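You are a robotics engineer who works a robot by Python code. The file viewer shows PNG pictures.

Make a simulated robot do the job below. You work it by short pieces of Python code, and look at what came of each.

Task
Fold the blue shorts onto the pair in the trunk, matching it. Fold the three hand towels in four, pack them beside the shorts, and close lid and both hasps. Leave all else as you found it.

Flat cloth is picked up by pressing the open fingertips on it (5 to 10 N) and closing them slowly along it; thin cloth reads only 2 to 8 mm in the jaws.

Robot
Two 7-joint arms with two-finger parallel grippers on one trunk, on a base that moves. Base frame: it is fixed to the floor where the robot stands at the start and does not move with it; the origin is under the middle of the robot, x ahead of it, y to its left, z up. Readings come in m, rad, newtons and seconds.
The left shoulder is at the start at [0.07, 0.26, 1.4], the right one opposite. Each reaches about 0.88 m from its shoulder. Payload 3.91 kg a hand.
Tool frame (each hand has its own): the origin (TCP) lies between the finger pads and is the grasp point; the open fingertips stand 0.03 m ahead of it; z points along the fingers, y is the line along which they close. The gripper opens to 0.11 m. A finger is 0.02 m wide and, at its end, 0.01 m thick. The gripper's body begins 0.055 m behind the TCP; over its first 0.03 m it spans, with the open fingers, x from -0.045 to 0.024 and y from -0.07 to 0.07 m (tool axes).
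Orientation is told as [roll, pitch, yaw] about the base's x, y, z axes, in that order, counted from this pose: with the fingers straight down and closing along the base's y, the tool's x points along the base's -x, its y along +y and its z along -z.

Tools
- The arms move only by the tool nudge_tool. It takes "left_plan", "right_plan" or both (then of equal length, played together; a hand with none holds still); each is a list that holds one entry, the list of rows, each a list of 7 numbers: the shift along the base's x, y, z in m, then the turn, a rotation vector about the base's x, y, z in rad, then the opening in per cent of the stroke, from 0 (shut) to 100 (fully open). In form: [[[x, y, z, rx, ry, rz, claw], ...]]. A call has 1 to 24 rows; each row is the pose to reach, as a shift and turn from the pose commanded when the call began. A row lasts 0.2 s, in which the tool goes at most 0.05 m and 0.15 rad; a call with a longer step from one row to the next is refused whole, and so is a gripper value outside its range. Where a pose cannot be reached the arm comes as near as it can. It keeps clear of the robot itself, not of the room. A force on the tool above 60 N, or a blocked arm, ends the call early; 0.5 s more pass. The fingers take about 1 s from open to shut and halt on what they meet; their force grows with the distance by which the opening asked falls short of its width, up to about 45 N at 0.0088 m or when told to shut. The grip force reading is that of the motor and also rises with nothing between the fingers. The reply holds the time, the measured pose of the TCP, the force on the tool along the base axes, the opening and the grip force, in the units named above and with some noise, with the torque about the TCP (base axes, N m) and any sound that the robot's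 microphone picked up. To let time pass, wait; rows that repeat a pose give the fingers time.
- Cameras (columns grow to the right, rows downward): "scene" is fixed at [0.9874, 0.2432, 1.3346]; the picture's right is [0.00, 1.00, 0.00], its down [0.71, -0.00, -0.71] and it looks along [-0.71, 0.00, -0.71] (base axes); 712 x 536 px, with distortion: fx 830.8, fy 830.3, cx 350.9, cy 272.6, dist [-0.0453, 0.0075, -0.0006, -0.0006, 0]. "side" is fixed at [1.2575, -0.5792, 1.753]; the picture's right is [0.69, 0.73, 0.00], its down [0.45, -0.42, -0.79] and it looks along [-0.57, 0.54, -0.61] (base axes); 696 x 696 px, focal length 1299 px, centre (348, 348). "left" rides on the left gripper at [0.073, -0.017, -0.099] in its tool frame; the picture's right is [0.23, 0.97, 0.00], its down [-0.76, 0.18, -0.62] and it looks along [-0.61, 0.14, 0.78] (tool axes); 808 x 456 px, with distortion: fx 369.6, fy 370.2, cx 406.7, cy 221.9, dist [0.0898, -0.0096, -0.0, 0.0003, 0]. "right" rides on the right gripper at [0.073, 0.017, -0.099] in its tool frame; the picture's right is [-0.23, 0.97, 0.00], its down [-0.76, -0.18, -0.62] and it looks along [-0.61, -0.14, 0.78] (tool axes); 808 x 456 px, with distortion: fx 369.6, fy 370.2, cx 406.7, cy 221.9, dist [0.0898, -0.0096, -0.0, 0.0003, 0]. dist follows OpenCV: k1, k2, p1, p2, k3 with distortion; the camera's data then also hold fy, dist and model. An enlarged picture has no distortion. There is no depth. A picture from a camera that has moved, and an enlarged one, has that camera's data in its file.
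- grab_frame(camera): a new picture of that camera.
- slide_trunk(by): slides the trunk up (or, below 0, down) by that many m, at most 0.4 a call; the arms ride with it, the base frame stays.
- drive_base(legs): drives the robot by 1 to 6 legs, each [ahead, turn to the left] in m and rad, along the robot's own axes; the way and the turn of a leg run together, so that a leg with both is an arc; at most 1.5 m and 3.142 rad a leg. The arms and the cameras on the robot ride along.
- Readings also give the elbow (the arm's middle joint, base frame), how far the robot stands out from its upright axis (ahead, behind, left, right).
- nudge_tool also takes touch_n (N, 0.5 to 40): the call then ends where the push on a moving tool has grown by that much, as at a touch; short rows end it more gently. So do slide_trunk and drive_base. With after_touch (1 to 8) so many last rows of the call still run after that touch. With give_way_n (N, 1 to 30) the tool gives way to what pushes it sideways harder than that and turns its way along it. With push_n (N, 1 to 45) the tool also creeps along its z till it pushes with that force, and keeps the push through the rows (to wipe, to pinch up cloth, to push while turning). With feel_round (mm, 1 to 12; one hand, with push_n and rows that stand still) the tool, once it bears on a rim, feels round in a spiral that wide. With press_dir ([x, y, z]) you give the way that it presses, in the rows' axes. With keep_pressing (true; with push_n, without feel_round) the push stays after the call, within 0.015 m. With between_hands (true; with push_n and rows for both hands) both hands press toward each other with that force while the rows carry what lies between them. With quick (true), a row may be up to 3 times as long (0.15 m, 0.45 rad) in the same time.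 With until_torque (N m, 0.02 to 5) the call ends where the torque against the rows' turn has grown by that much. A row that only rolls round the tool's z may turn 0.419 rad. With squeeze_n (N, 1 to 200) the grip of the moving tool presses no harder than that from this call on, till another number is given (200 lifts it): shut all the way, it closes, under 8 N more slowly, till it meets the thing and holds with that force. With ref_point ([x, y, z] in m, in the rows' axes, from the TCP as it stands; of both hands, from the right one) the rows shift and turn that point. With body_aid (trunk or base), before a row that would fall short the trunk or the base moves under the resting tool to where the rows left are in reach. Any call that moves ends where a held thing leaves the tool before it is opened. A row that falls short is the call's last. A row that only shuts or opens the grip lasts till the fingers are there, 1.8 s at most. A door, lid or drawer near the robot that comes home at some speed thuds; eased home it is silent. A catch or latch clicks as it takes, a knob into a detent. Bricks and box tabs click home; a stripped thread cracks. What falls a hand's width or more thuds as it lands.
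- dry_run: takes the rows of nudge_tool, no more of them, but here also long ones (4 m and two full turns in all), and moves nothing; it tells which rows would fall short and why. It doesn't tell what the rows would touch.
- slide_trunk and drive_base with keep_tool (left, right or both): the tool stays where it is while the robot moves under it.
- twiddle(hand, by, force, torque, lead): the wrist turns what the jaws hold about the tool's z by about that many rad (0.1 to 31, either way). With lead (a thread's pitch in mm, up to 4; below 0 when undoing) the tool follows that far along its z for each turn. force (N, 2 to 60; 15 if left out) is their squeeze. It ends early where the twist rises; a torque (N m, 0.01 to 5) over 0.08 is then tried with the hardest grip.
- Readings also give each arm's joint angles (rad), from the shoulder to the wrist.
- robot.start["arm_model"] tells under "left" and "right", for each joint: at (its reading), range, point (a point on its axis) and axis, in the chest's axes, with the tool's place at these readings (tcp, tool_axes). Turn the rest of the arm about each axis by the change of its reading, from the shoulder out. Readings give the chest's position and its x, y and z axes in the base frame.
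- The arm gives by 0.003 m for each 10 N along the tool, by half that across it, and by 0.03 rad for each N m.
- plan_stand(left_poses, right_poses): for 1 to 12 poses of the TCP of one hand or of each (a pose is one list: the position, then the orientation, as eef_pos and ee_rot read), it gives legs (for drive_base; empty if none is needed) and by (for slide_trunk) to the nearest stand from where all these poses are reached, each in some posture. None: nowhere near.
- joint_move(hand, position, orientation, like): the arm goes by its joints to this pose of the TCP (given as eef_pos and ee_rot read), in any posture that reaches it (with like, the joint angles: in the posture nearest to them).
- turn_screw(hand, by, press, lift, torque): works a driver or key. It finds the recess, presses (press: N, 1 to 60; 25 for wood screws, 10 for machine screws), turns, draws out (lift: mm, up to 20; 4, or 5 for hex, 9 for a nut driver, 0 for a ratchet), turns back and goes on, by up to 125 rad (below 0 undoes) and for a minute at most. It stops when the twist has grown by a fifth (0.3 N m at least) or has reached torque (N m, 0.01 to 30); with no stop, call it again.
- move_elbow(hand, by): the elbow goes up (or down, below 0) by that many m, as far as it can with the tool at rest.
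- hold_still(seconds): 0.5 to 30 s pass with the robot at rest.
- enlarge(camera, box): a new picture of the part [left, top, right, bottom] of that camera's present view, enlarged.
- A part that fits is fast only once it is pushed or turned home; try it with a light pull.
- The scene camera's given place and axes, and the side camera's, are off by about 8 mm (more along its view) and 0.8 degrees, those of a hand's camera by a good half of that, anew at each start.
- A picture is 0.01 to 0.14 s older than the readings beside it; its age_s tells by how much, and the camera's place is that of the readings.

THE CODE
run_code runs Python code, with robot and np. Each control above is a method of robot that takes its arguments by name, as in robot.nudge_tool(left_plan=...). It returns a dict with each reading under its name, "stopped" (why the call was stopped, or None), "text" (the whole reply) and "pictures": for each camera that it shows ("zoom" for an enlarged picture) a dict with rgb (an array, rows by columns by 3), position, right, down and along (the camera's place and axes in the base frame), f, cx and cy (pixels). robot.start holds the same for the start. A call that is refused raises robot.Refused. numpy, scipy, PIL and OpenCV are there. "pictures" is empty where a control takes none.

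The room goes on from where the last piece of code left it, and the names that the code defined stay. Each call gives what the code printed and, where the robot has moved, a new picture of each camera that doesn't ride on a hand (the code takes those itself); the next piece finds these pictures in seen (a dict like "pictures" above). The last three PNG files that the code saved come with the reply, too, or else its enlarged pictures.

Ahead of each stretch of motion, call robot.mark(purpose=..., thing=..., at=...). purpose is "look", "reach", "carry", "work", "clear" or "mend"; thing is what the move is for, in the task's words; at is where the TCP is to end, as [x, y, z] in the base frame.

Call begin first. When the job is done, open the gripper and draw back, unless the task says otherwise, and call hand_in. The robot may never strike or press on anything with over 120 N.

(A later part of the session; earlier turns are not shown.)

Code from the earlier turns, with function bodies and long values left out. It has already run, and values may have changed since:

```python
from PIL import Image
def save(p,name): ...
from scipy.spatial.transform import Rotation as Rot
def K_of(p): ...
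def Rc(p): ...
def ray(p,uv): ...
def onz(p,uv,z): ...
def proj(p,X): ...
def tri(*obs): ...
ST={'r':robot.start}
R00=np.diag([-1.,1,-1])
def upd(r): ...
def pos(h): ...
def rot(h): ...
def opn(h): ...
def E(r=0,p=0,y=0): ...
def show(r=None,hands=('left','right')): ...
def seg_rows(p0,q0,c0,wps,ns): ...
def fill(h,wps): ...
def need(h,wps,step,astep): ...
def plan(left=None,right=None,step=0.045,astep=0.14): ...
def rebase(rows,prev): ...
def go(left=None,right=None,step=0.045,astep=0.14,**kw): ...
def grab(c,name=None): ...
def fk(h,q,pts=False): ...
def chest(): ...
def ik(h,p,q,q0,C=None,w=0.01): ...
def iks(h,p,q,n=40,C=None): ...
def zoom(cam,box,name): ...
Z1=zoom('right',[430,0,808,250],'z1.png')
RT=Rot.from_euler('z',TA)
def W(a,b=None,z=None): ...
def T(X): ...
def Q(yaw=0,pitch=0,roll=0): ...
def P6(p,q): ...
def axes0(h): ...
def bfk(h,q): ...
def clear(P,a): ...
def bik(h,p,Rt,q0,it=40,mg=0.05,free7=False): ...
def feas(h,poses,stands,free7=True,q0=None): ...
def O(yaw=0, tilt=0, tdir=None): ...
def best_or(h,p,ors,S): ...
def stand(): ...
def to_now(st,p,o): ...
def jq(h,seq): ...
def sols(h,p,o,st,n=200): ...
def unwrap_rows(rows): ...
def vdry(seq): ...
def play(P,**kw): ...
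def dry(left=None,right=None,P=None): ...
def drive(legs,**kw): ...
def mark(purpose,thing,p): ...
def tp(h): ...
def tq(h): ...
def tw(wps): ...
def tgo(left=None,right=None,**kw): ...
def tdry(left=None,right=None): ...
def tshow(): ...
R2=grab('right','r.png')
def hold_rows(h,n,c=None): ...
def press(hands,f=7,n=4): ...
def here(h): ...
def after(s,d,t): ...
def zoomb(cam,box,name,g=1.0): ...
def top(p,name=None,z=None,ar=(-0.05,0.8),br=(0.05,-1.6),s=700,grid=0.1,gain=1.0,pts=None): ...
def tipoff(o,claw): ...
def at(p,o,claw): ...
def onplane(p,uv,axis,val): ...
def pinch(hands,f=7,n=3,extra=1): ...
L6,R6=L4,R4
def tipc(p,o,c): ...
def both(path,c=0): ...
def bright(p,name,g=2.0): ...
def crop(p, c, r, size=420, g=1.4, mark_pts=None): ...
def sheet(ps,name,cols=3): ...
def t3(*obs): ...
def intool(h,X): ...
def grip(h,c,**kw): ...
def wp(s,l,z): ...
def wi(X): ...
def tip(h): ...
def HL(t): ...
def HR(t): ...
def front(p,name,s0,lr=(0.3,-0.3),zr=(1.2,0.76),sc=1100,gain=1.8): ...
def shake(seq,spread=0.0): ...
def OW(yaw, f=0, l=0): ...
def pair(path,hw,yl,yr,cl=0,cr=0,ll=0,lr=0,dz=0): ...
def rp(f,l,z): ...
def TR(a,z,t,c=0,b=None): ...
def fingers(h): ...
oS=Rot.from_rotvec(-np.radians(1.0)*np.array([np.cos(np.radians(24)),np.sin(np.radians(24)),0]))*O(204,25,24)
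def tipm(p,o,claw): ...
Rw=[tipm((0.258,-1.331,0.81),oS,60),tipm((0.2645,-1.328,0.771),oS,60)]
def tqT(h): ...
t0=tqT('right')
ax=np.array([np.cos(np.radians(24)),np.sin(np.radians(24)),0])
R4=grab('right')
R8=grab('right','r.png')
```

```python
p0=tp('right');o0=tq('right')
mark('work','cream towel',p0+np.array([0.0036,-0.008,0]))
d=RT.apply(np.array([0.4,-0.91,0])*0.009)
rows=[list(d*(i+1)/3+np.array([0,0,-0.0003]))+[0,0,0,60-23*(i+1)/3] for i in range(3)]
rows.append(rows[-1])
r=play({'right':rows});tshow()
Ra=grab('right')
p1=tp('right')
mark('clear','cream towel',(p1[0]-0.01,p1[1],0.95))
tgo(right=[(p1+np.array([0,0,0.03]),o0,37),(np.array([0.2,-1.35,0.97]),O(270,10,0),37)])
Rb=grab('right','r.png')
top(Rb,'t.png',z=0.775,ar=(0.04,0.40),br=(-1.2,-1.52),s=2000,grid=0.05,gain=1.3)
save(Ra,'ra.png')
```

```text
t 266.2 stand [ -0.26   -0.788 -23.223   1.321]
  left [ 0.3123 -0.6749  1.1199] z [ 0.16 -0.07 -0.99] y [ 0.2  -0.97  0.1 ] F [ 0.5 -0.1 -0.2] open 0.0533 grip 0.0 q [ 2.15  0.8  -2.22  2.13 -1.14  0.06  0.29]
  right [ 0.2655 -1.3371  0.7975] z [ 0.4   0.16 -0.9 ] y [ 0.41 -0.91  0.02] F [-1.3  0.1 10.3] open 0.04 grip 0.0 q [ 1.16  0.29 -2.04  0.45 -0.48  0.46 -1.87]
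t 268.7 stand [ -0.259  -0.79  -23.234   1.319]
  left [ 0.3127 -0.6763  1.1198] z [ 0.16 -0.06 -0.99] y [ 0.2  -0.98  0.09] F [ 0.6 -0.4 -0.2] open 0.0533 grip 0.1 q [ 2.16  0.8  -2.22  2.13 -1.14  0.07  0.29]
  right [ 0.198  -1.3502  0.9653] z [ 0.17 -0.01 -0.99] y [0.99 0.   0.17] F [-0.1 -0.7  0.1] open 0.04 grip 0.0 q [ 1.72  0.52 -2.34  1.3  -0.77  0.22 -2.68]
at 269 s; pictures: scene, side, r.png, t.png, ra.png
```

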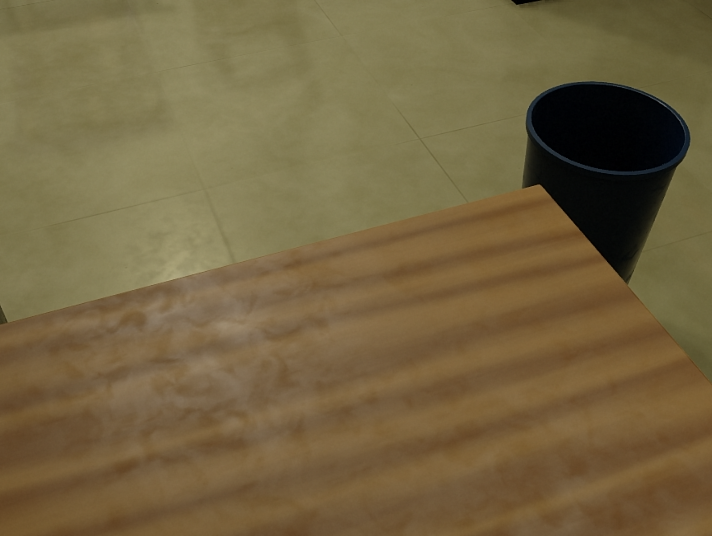

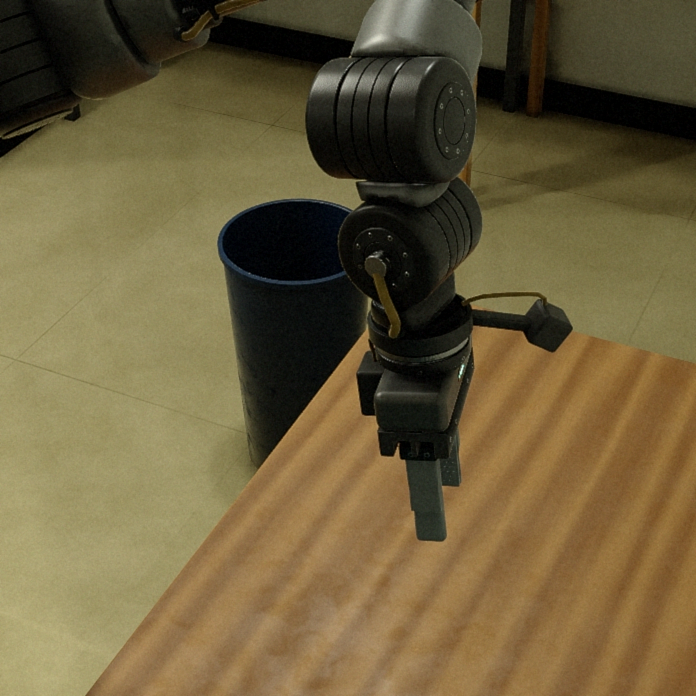

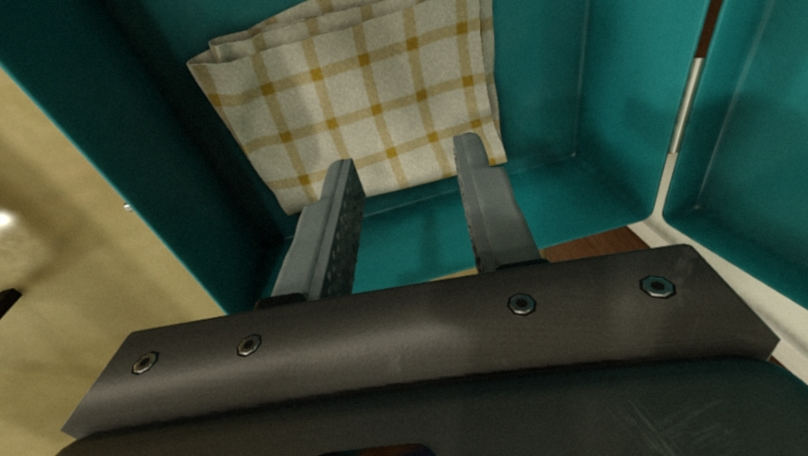

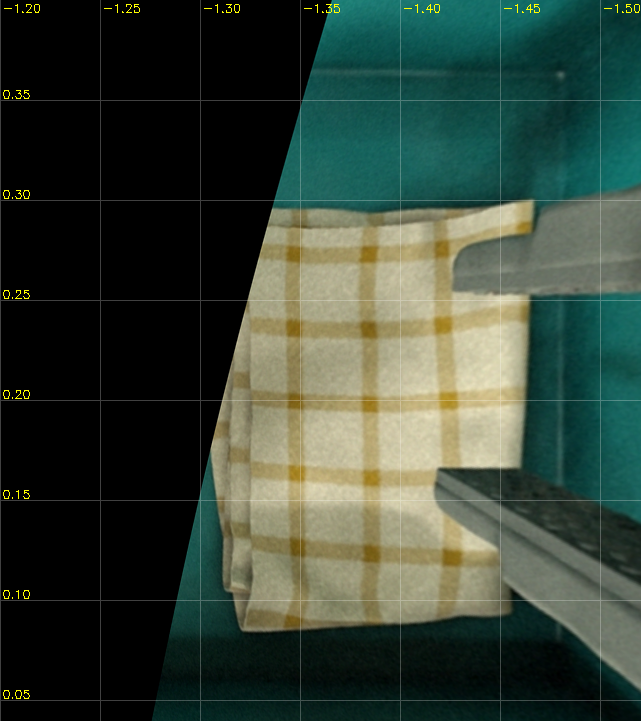

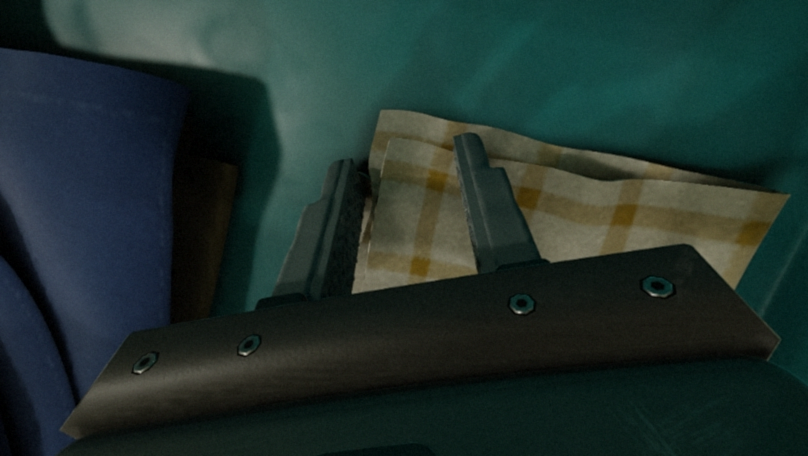

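```python
L8=grab('left','l.png')
top(L8,'t.png',z=0.765,ar=(0.3,0.75),br=(-0.42,-1.0),s=1500,grid=0.05,gain=1.5)
```

```text
at 269 s; pictures: l.png, t.png
```

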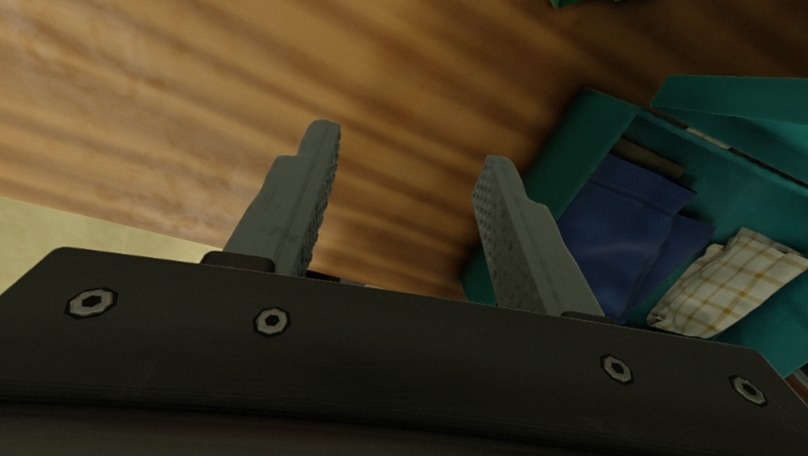

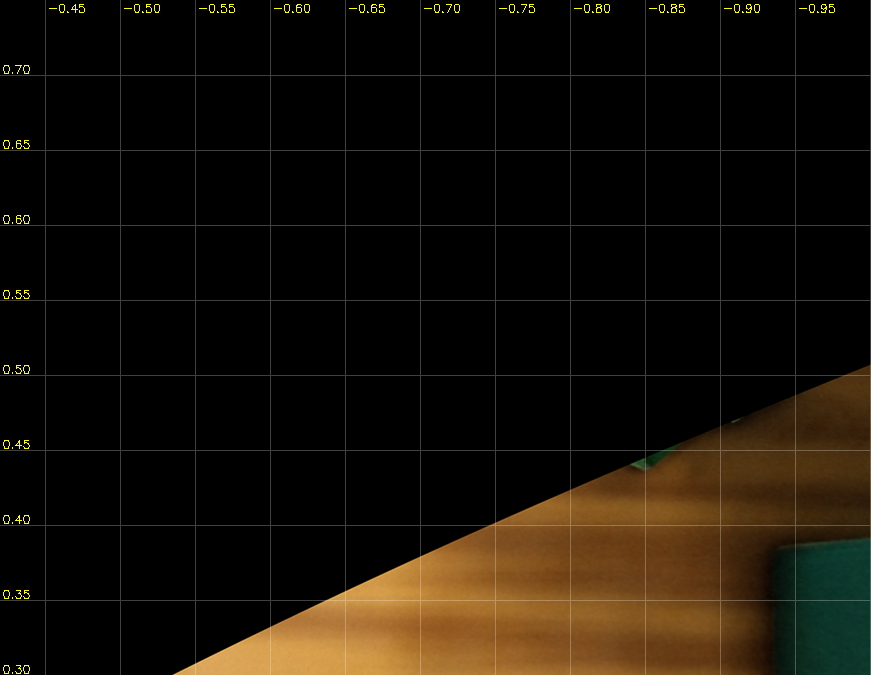

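```python
Z=zoomb('left',[600,170,808,370],'z.png',1.6)
pics={k:v for k,v in globals().items() if isinstance(v,dict) and 'rgb' in v and 'position' in v}
for k,p in pics.items():
    try:
        uv=proj(p,W(np.array([[0.55,-0.83,0.77],[0.58,-0.57,0.77]])))
        h,w=p['rgb'].shape[:2]
        vis=[(0<u<w and 0<v<h) for u,v in uv]
        if any(vis): print(k,T(np.array(p['position'])).round(2),uv.round(0).tolist(),p['rgb'].shape)
    except Exception as e: print(k,e)
```

```text
L0 [ 0.08 -0.04  1.04] [[-116.0, 425.0], [90.0, 412.0]] (456, 808, 3)
R0 [-0.11 -0.41  1.03] [[419.0, 472.0], [566.0, 445.0]] (456, 808, 3)
R1 [-0.24 -0.8   1.22] [[577.0, 199.0], [730.0, 154.0]] (456, 808, 3)
Z1 [-0.24 -0.8   1.22] [[364.0, 361.0], [622.0, 283.0]] (455, 808, 3)
Z2 [-0.24 -0.8   1.22] [[784.0, 257.0], [1013.0, 188.0]] (455, 808, 3)
R2 [ 0.28 -0.58  1.22] [[-37.0, -112.0], [289.0, 42.0]] (456, 808, 3)
L6 [ 0.19 -0.98  1.29] [[360.0, 179.0], [384.0, 302.0]] (456, 808, 3)
R6 [ 0.06 -1.15  1.27] [[448.0, 231.0], [507.0, 311.0]] (456, 808, 3)
R7 [ 0.21 -1.24  1.15] [[65.0, 49.0], [-59.0, 134.0]] (456, 808, 3)
at 269 s; pictures: z.png
```

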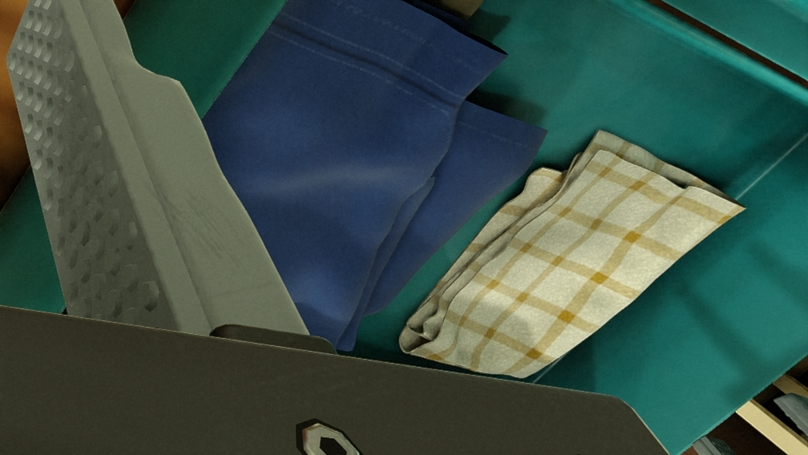

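```python
save(Z1,'a.png')
i1=top(Z1,None,z=0.765,ar=(0.38,0.75),br=(-0.42,-1.0),s=1400,grid=0.05,gain=1.8)
i2=top(L6,None,z=0.765,ar=(0.38,0.75),br=(-0.42,-1.0),s=1400,grid=0.05,gain=2.2)
i3=top(R2,None,z=0.765,ar=(0.38,0.75),br=(-0.42,-1.0),s=1400,grid=0.05,gain=2.2)
Image.fromarray(np.vstack([i1,i2])).save('t.png');Image.fromarray(i3).save('t2.png')
```

```text
at 269 s; pictures: a.png, t.png, t2.png
```

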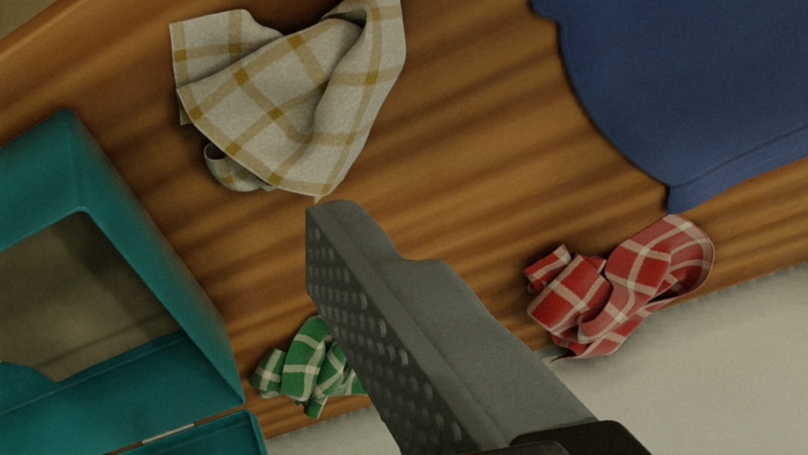

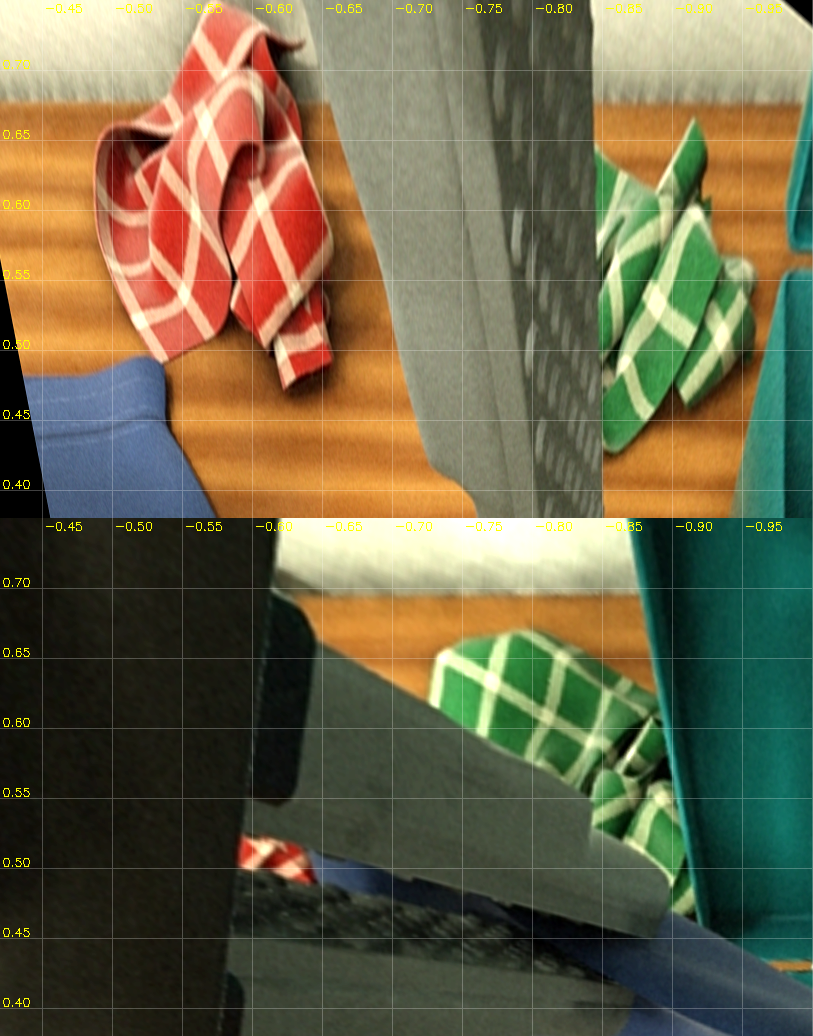

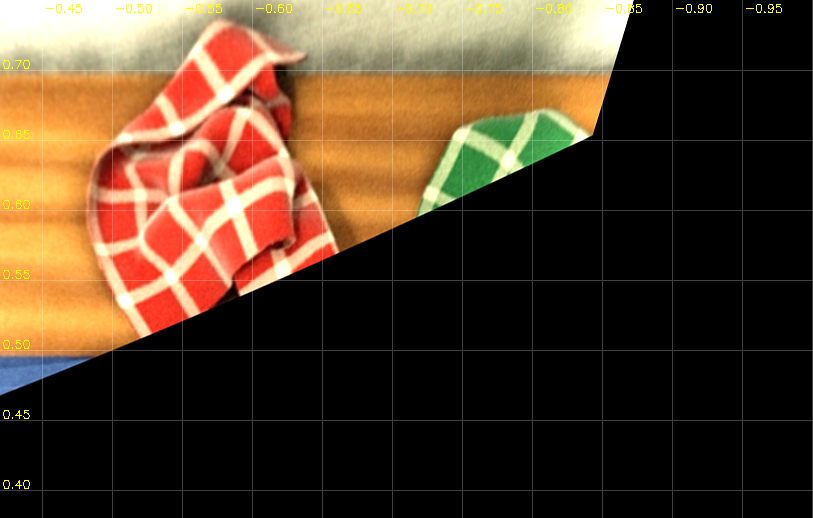

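```python
Lw=[(np.array([0.385,-0.77,0.99]),O(165,32,-15),30)]
Rw=[(np.array([0.15,-1.27,1.04]),O(250,25,30),40),(rp(0.42,-0.2,1.08),O(214,60,34),40)]
tdry(left=Lw+[(np.array([0.43,-0.8,0.793]),O(165,20,-15),24)]);tdry(right=Rw)
print(rp(0.42,-0.2,1.08))
```

```text
every row is in reach
every row is in reach
[ 0.0477 -1.1391  1.08  ]
at 269 s; pictures: scene, side
```

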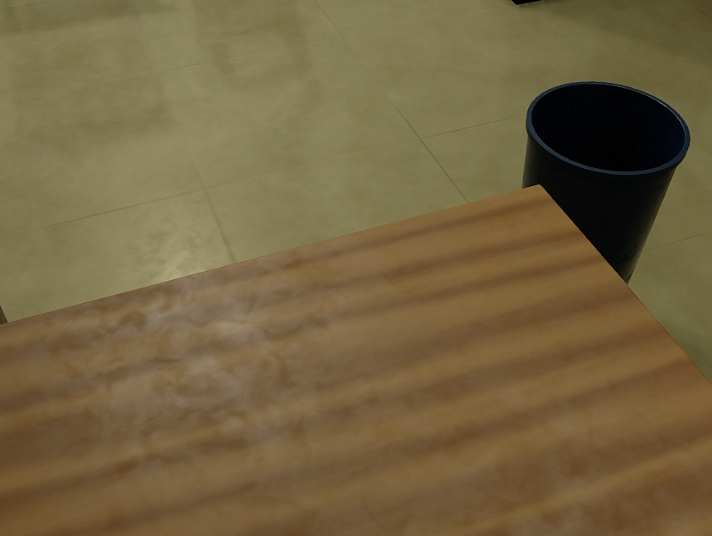

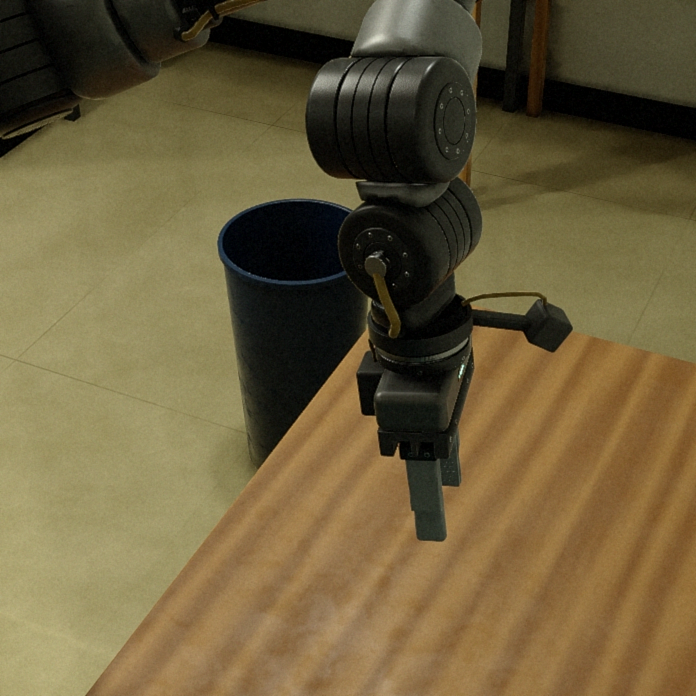

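```python
mark('reach','green towel',(0.385,-0.77,0.99))
Lw=[(np.array([0.34,-0.71,1.07]),O(182,18,-18),42),(np.array([0.385,-0.77,0.99]),O(165,32,-15),30)]
tgo(left=Lw,right=Rw)
L9=grab('left','l.png');R9=grab('right','r.png')
top(L9,'t.png',z=0.765,ar=(0.36,0.72),br=(-0.6,-1.0),s=2000,grid=0.05,gain=1.8)
```

```text
t 272.2 stand [ -0.259  -0.79  -23.234   1.32 ]
  left [ 0.3845 -0.7712  0.99  ] z [ 0.51 -0.14 -0.85] y [-0.26 -0.97  0.  ] F [0.3 0.2 0.1] open 0.0346 grip 0.1 q [ 1.7   0.59 -2.17  1.89 -0.93 -0.6  -0.21]
  right [ 0.0476 -1.1387  1.0793] z [ 0.72  0.49 -0.5 ] y [ 0.56 -0.83 -0.  ] F [-0.6 -1.  -0.7] open 0.0428 grip 0.1 q [ 1.47  1.22 -2.03  2.42 -0.08 -0.31 -1.89]
at 272 s; pictures: scene, side, l.png, r.png, t.png
```

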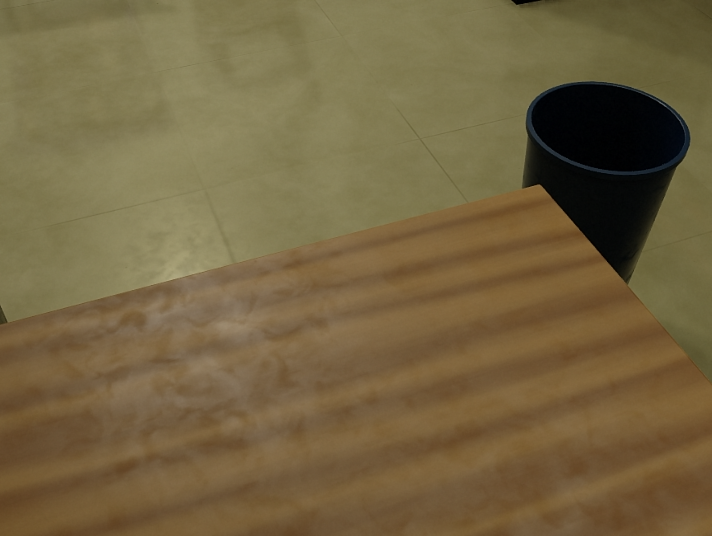

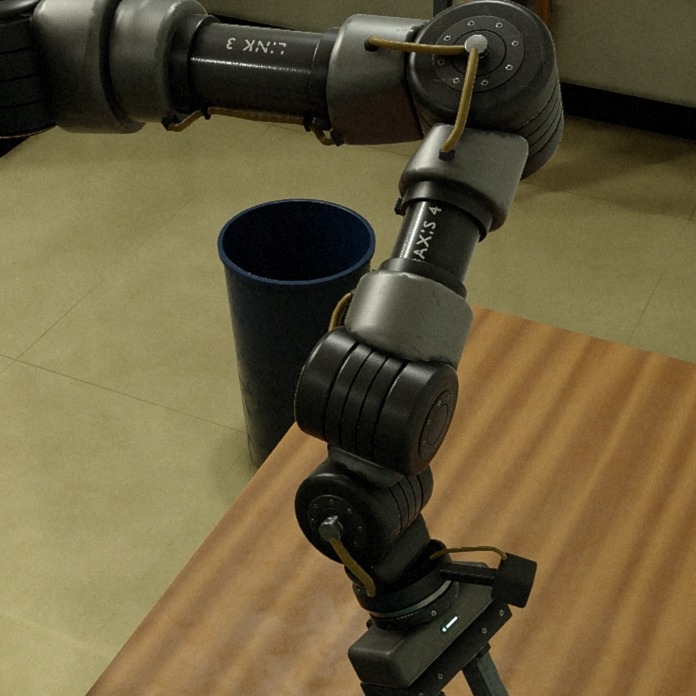

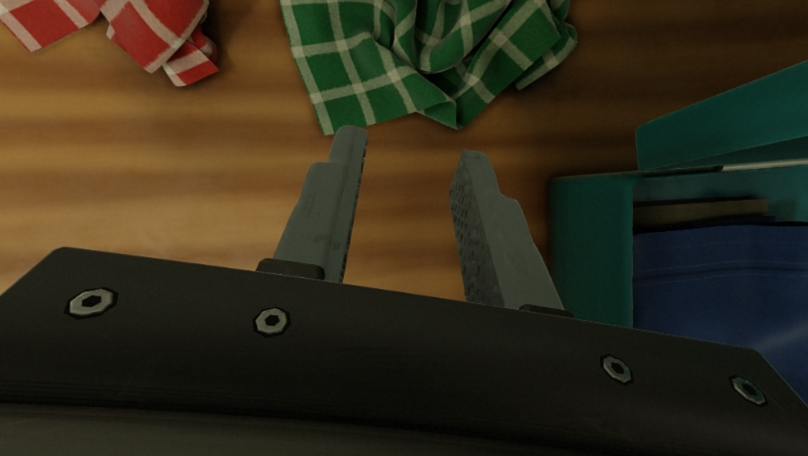

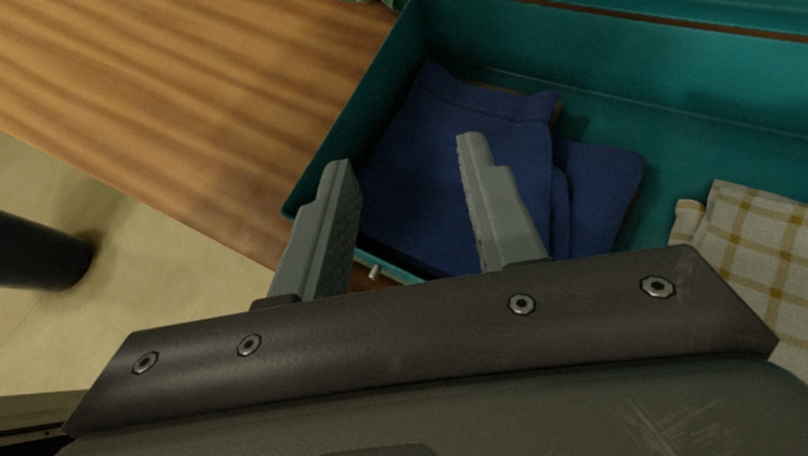

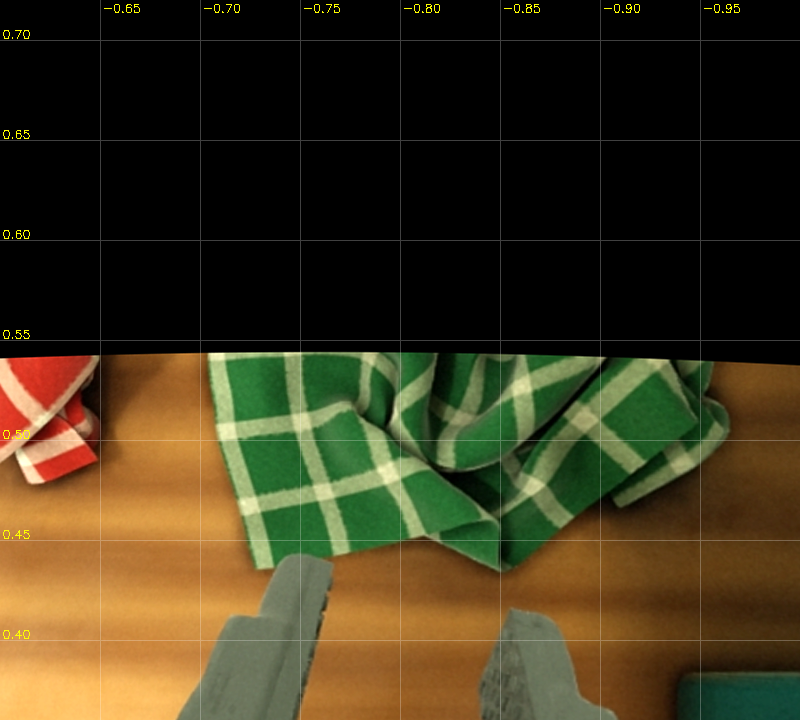

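```python
pg=np.array([0.461,-0.742,0.793]);og=O(92,0,0)
tdry(left=[(pg+[0,0,0.05],og,24),(pg,og,24)])
st=stand()
for dz in (0.06,0.1,0.14):
    s2=st-[0,0,0,dz]
    vdry([(s2,{'left':(pg+[0,0,0.05],og)}),(s2,{'left':(pg,og)})])
for k in ['yl','yr','path','hw']:
    print(k,globals().get(k))
print(T(np.array(ST['r']['right_elbow'])) if 'right_elbow' in ST['r'] else [k for k in ST['r']])
```

```text
every row is in reach
every row is in reach
every row is in reach
every row is in reach
yl None
yr None
path None
hw 0.183
[-0.2928 -1.4352  1.291 ]
at 272 s; pictures: scene, side
```

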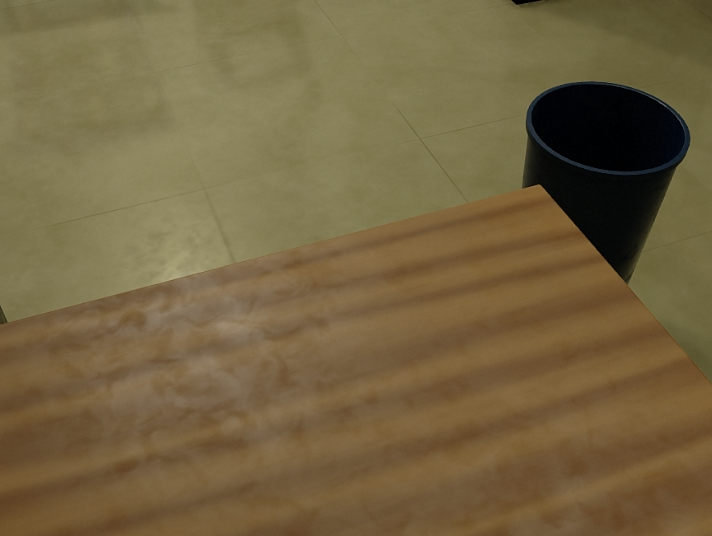

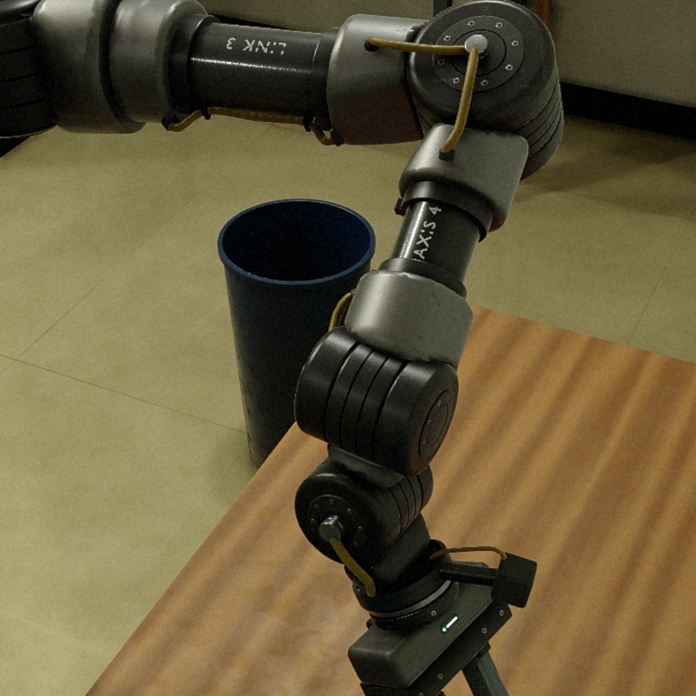

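```python
mark('reach','green towel',pg)
tgo(left=[(pg+[0,0,0.045],og,24)])
L10=grab('left','l.png')
M=og.as_matrix()@R00
pts=[pg+M@np.array([x,s*(0.0132+y),0]) for x in(-.01,.01) for s in(-1,1) for y in(0,.009)]
top(L10,'t.png',z=0.763,ar=(0.38,0.58),br=(-0.66,-0.86),s=3500,grid=0.02,gain=1.8,pts=pts)
```

```text
t 275.2 stand [ -0.259  -0.79  -23.234   1.32 ]
  left [ 0.4612 -0.742   0.838 ] z [-0. -0. -1.] y [-1.   -0.04  0.  ] F [ 0.5 -0.4 -0.4] open 0.0256 grip 0.1 q [ 1.35  0.27 -2.27  0.67 -0.89  0.41 -2.08]
  right [ 0.0479 -1.139   1.0794] z [ 0.72  0.49 -0.5 ] y [ 0.56 -0.83 -0.  ] F [-0.7 -0.9 -0.4] open 0.0428 grip 0.0 q [ 1.47  1.22 -2.03  2.42 -0.08 -0.31 -1.89]
at 275 s; pictures: scene, side, l.png, t.png
```

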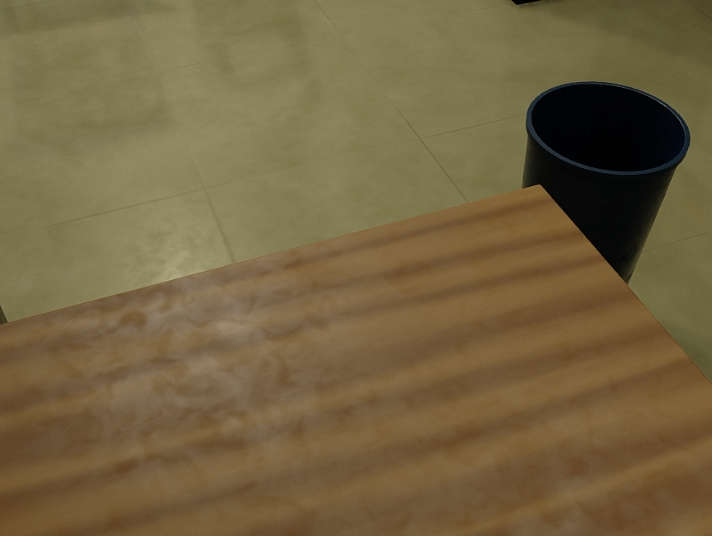

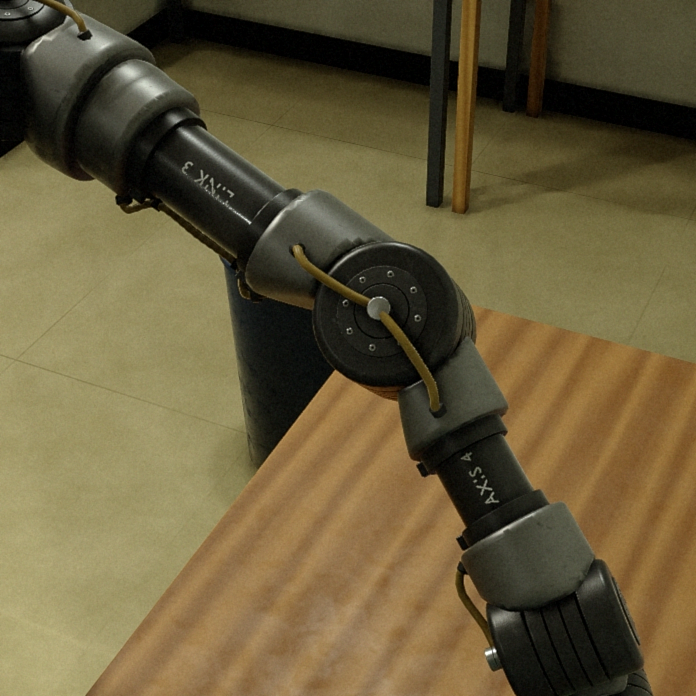

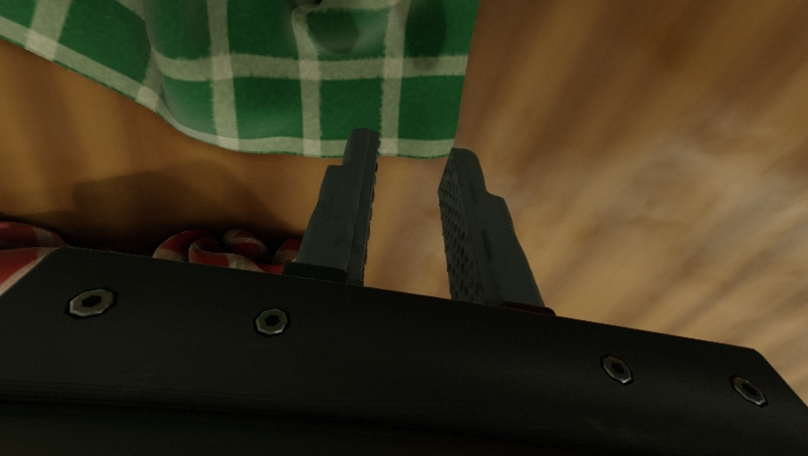

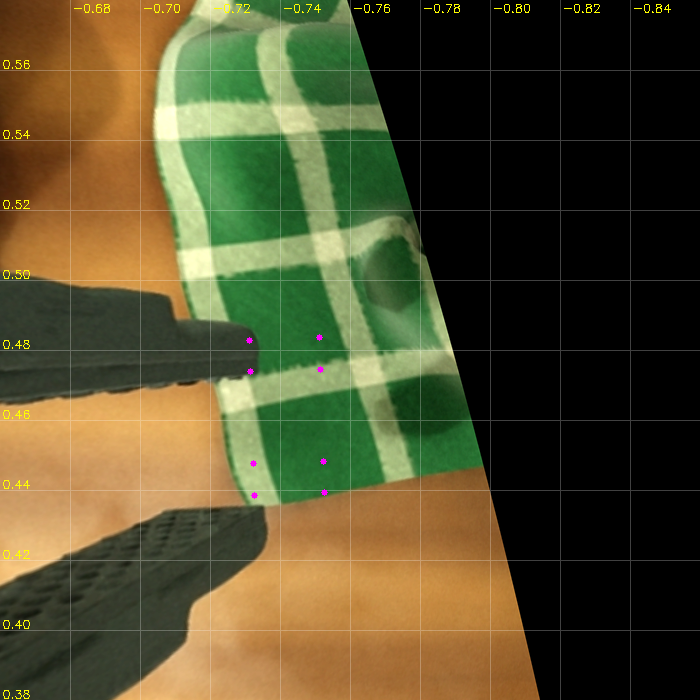

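```python
pg=np.array([0.4615,-0.7405,0.7925]);og=O(96,0,0)
mark('reach','green towel',pg)
tgo(left=[(pg+[0,0,0.01],og,24),(pg,og,24)])
press(['left'],6,3)
pinch(['left'],6,n=2,extra=3)
L11=grab('left','l.png')
```

```text
t 276.2 stand [ -0.259  -0.789 -23.234   1.321]
  left [ 0.4608 -0.7399  0.7926] z [ 0.  0. -1.] y [-0.99 -0.1  -0.  ] F [0.9 0.3 0.4] open 0.0256 grip 0.1 q [ 1.2   0.14 -2.38  0.33 -0.81  0.59 -2.04]
  right [ 0.0477 -1.1384  1.0797] z [ 0.72  0.49 -0.5 ] y [ 0.56 -0.83 -0.  ] F [-0.9 -1.  -0.9] open 0.0428 grip 0.1 q [ 1.47  1.22 -2.03  2.41 -0.08 -0.3  -1.89]
clock: 277.1

t 277.1 stand [ -0.261  -0.79  -23.234   1.321]
  left [ 0.4613 -0.7404  0.7916] z [ 0.  0. -1.] y [-0.99 -0.1  -0.  ] F [-0.2  0.2  6.6] open 0.0256 grip 0.0 q [ 1.19  0.13 -2.44  0.3  -0.78  0.63 -2.  ]
  right [ 0.0466 -1.1388  1.0798] z [ 0.72  0.49 -0.49] y [ 0.56 -0.83 -0.  ] F [-1.  -1.2 -0.9] open 0.0428 grip 0.0 q [ 1.47  1.22 -2.03  2.41 -0.08 -0.3  -1.9 ]
t 283.5 stand [ -0.261  -0.79  -23.234   1.321]
  left [ 0.4616 -0.7403  0.7916] z [ 0.  0. -1.] y [-0.99 -0.1  -0.  ] F [-0.7  0.3  6.7] open 0.0 grip 16.9 q [ 1.18  0.12 -2.46  0.29 -0.77  0.65 -1.99]
  right [ 0.0467 -1.1387  1.08  ] z [ 0.72  0.49 -0.49] y [ 0.56 -0.83 -0.  ] F [-0.7 -0.9 -0.7] open 0.0428 grip 0.1 q [ 1.47  1.22 -2.03  2.41 -0.08 -0.3  -1.89]
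at 284 s; pictures: scene, side, l.png
```

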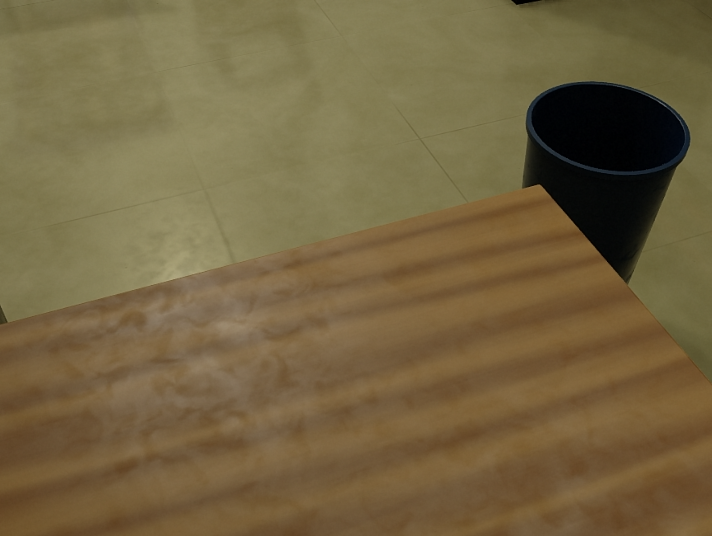

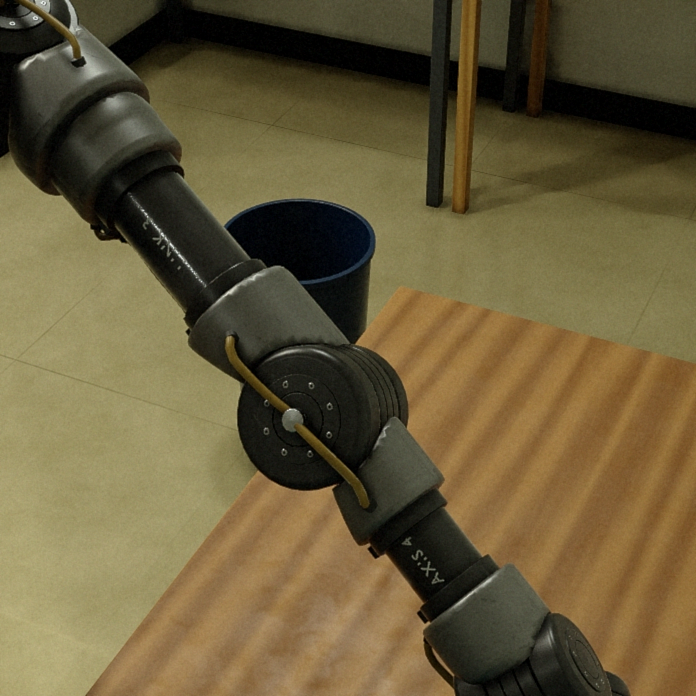

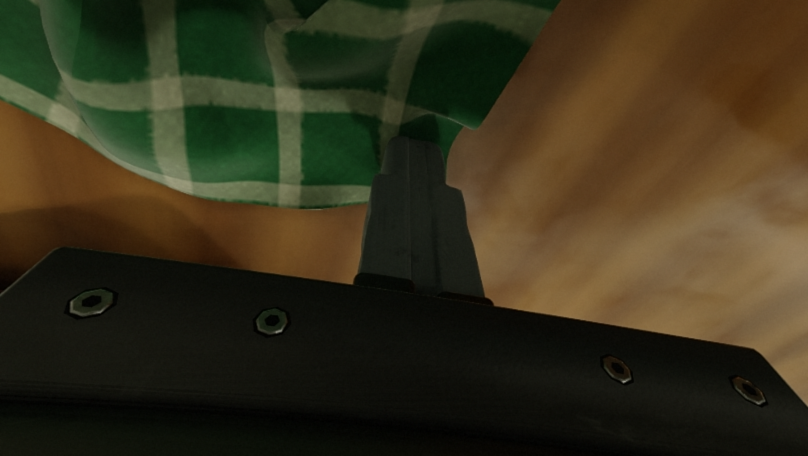

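```python
mark('carry','green towel',(0.44,-0.735,0.87))
tgo(left=[(pg+[-0.005,0,0.03],og,0),(np.array([0.44,-0.735,0.87]),O(96,8,-84),0)])
L11=grab('left','l.png')
```

```text
t 284.9 stand [ -0.259  -0.79  -23.24    1.321]
  left [ 0.4397 -0.7358  0.8681] z [ 0.02 -0.14 -0.99] y [-0.99 -0.1  -0.  ] F [ 0.1  0.2 -0.3] open 0.0 grip 17.3 q [ 1.4   0.52 -2.02  1.05 -0.9   0.18 -2.  ]
  right [ 0.0478 -1.1389  1.0796] z [ 0.72  0.49 -0.5 ] y [ 0.56 -0.83 -0.  ] F [-0.6 -0.8 -0.9] open 0.0428 grip 0.0 q [ 1.47  1.22 -2.03  2.41 -0.08 -0.3  -1.9 ]
at 285 s; pictures: scene, side, l.png
```

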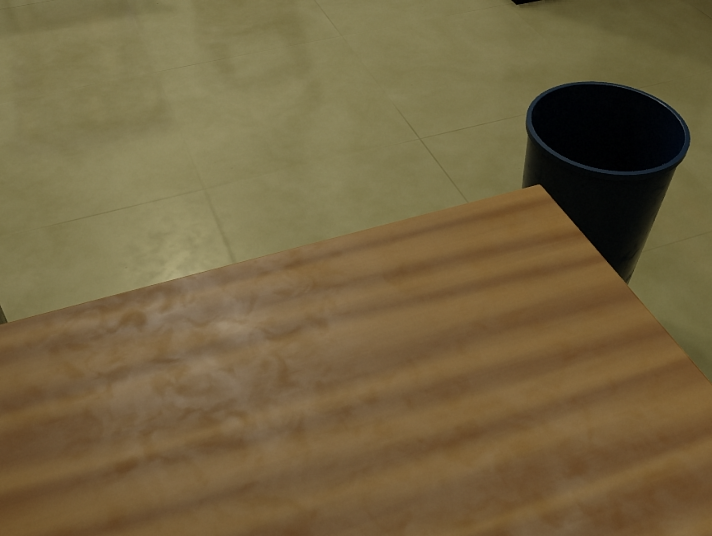

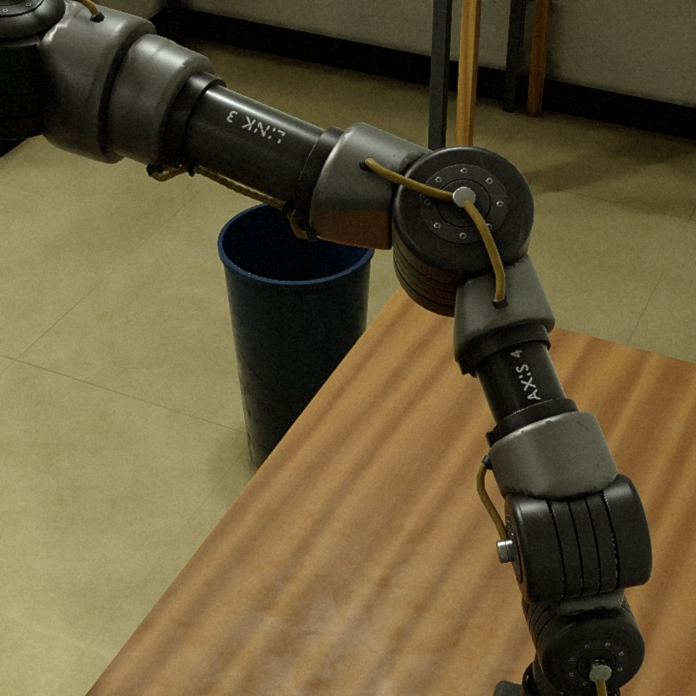

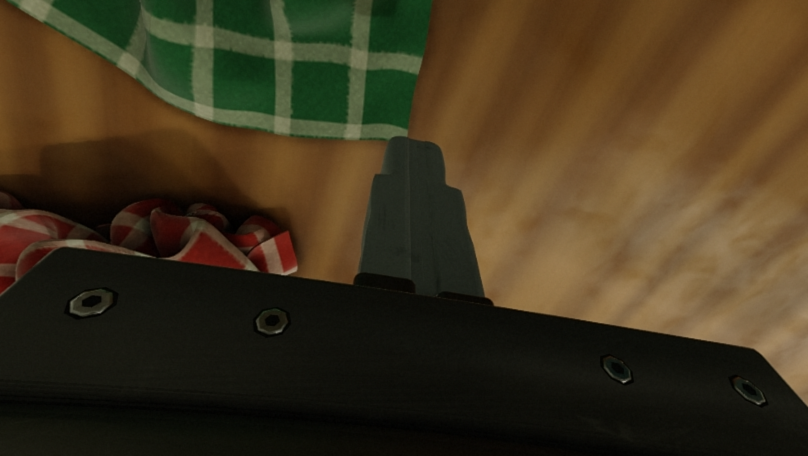

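```python
top(L11,'t.png',z=0.763,ar=(0.38,0.58),br=(-0.66,-0.86),s=3500,grid=0.02,gain=1.8)
```

```text
at 285 s; pictures: t.png
```

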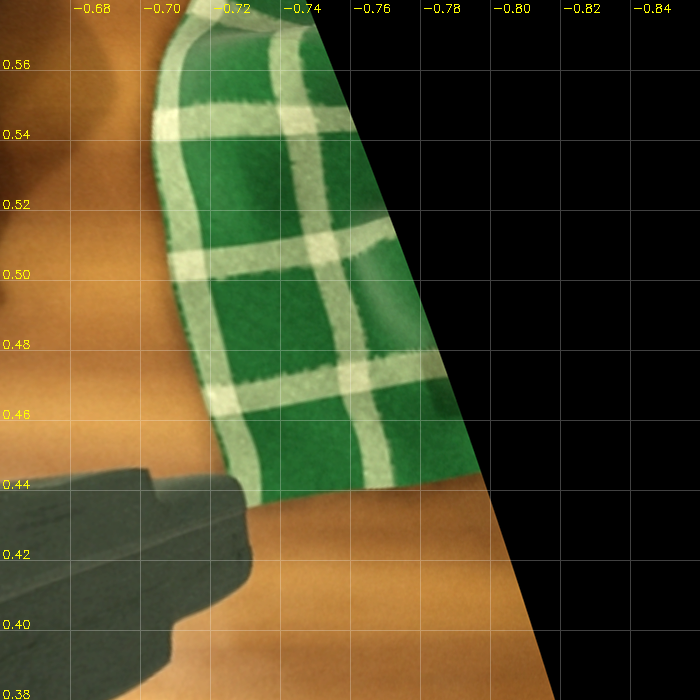

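```python
pg=np.array([0.4685,-0.7425,0.7925]);og=O(84,0,0)
wps=[(pg+[-0.002,0,0.02],og,35),(pg,og,35)]
r=tdry(left=wps)
if 'every row is in reach' in r['text']:
    mark('mend','green towel',pg)
    tgo(left=wps)
    press(['left'],8,3)
    L12=grab('left','l0.png')
    pinch(['left'],8,n=3,extra=2)
    L11=grab('left','l.png')
```

```text
every row is in reach
t 286.8 stand [ -0.259  -0.79  -23.24    1.32 ]
  left [ 0.4686 -0.7412  0.7926] z [ 0.  0. -1.] y [-0.99  0.11 -0.  ] F [ 0.5 -0.6  0.1] open 0.0382 grip 0.0 q [ 1.17  0.1  -2.56  0.23 -0.7   0.74 -2.13]
  right [ 0.0477 -1.139   1.0796] z [ 0.72  0.49 -0.5 ] y [ 0.56 -0.83 -0.  ] F [-0.8 -1.1 -0.7] open 0.0428 grip 0.0 q [ 1.47  1.22 -2.03  2.42 -0.08 -0.31 -1.89]
clock: 287.3

t 287.3 stand [ -0.26   -0.79  -23.234   1.32 ]
  left [ 0.4677 -0.7412  0.7917] z [ 0.   -0.01 -1.  ] y [-0.99  0.11 -0.  ] F [ 1.4 -0.1  2.8] open 0.0378 grip 0.1 q [ 1.17  0.1  -2.56  0.23 -0.7   0.75 -2.13]
  right [ 0.0474 -1.1389  1.0797] z [ 0.72  0.49 -0.5 ] y [ 0.56 -0.83 -0.  ] F [-0.7 -1.1 -0.8] open 0.0428 grip 0.0 q [ 1.47  1.22 -2.03  2.42 -0.08 -0.3  -1.89]
t 288.7 stand [ -0.26   -0.79  -23.234   1.32 ]
  left [ 0.4667 -0.7416  0.7915] z [-0. -0. -1.] y [-0.99  0.1   0.  ] F [-1.   0.5  6.5] open 0.013 grip 1.3 q [ 1.17  0.1  -2.57  0.24 -0.68  0.76 -2.11]
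  right [ 0.0468 -1.1386  1.0798] z [ 0.72  0.49 -0.49] y [ 0.56 -0.83 -0.  ] F [-0.7 -0.9 -0.8] open 0.0428 grip 0.0 q [ 1.47  1.22 -2.03  2.42 -0.08 -0.3  -1.89]
at 289 s; pictures: scene, side, l0.png, l.png
```

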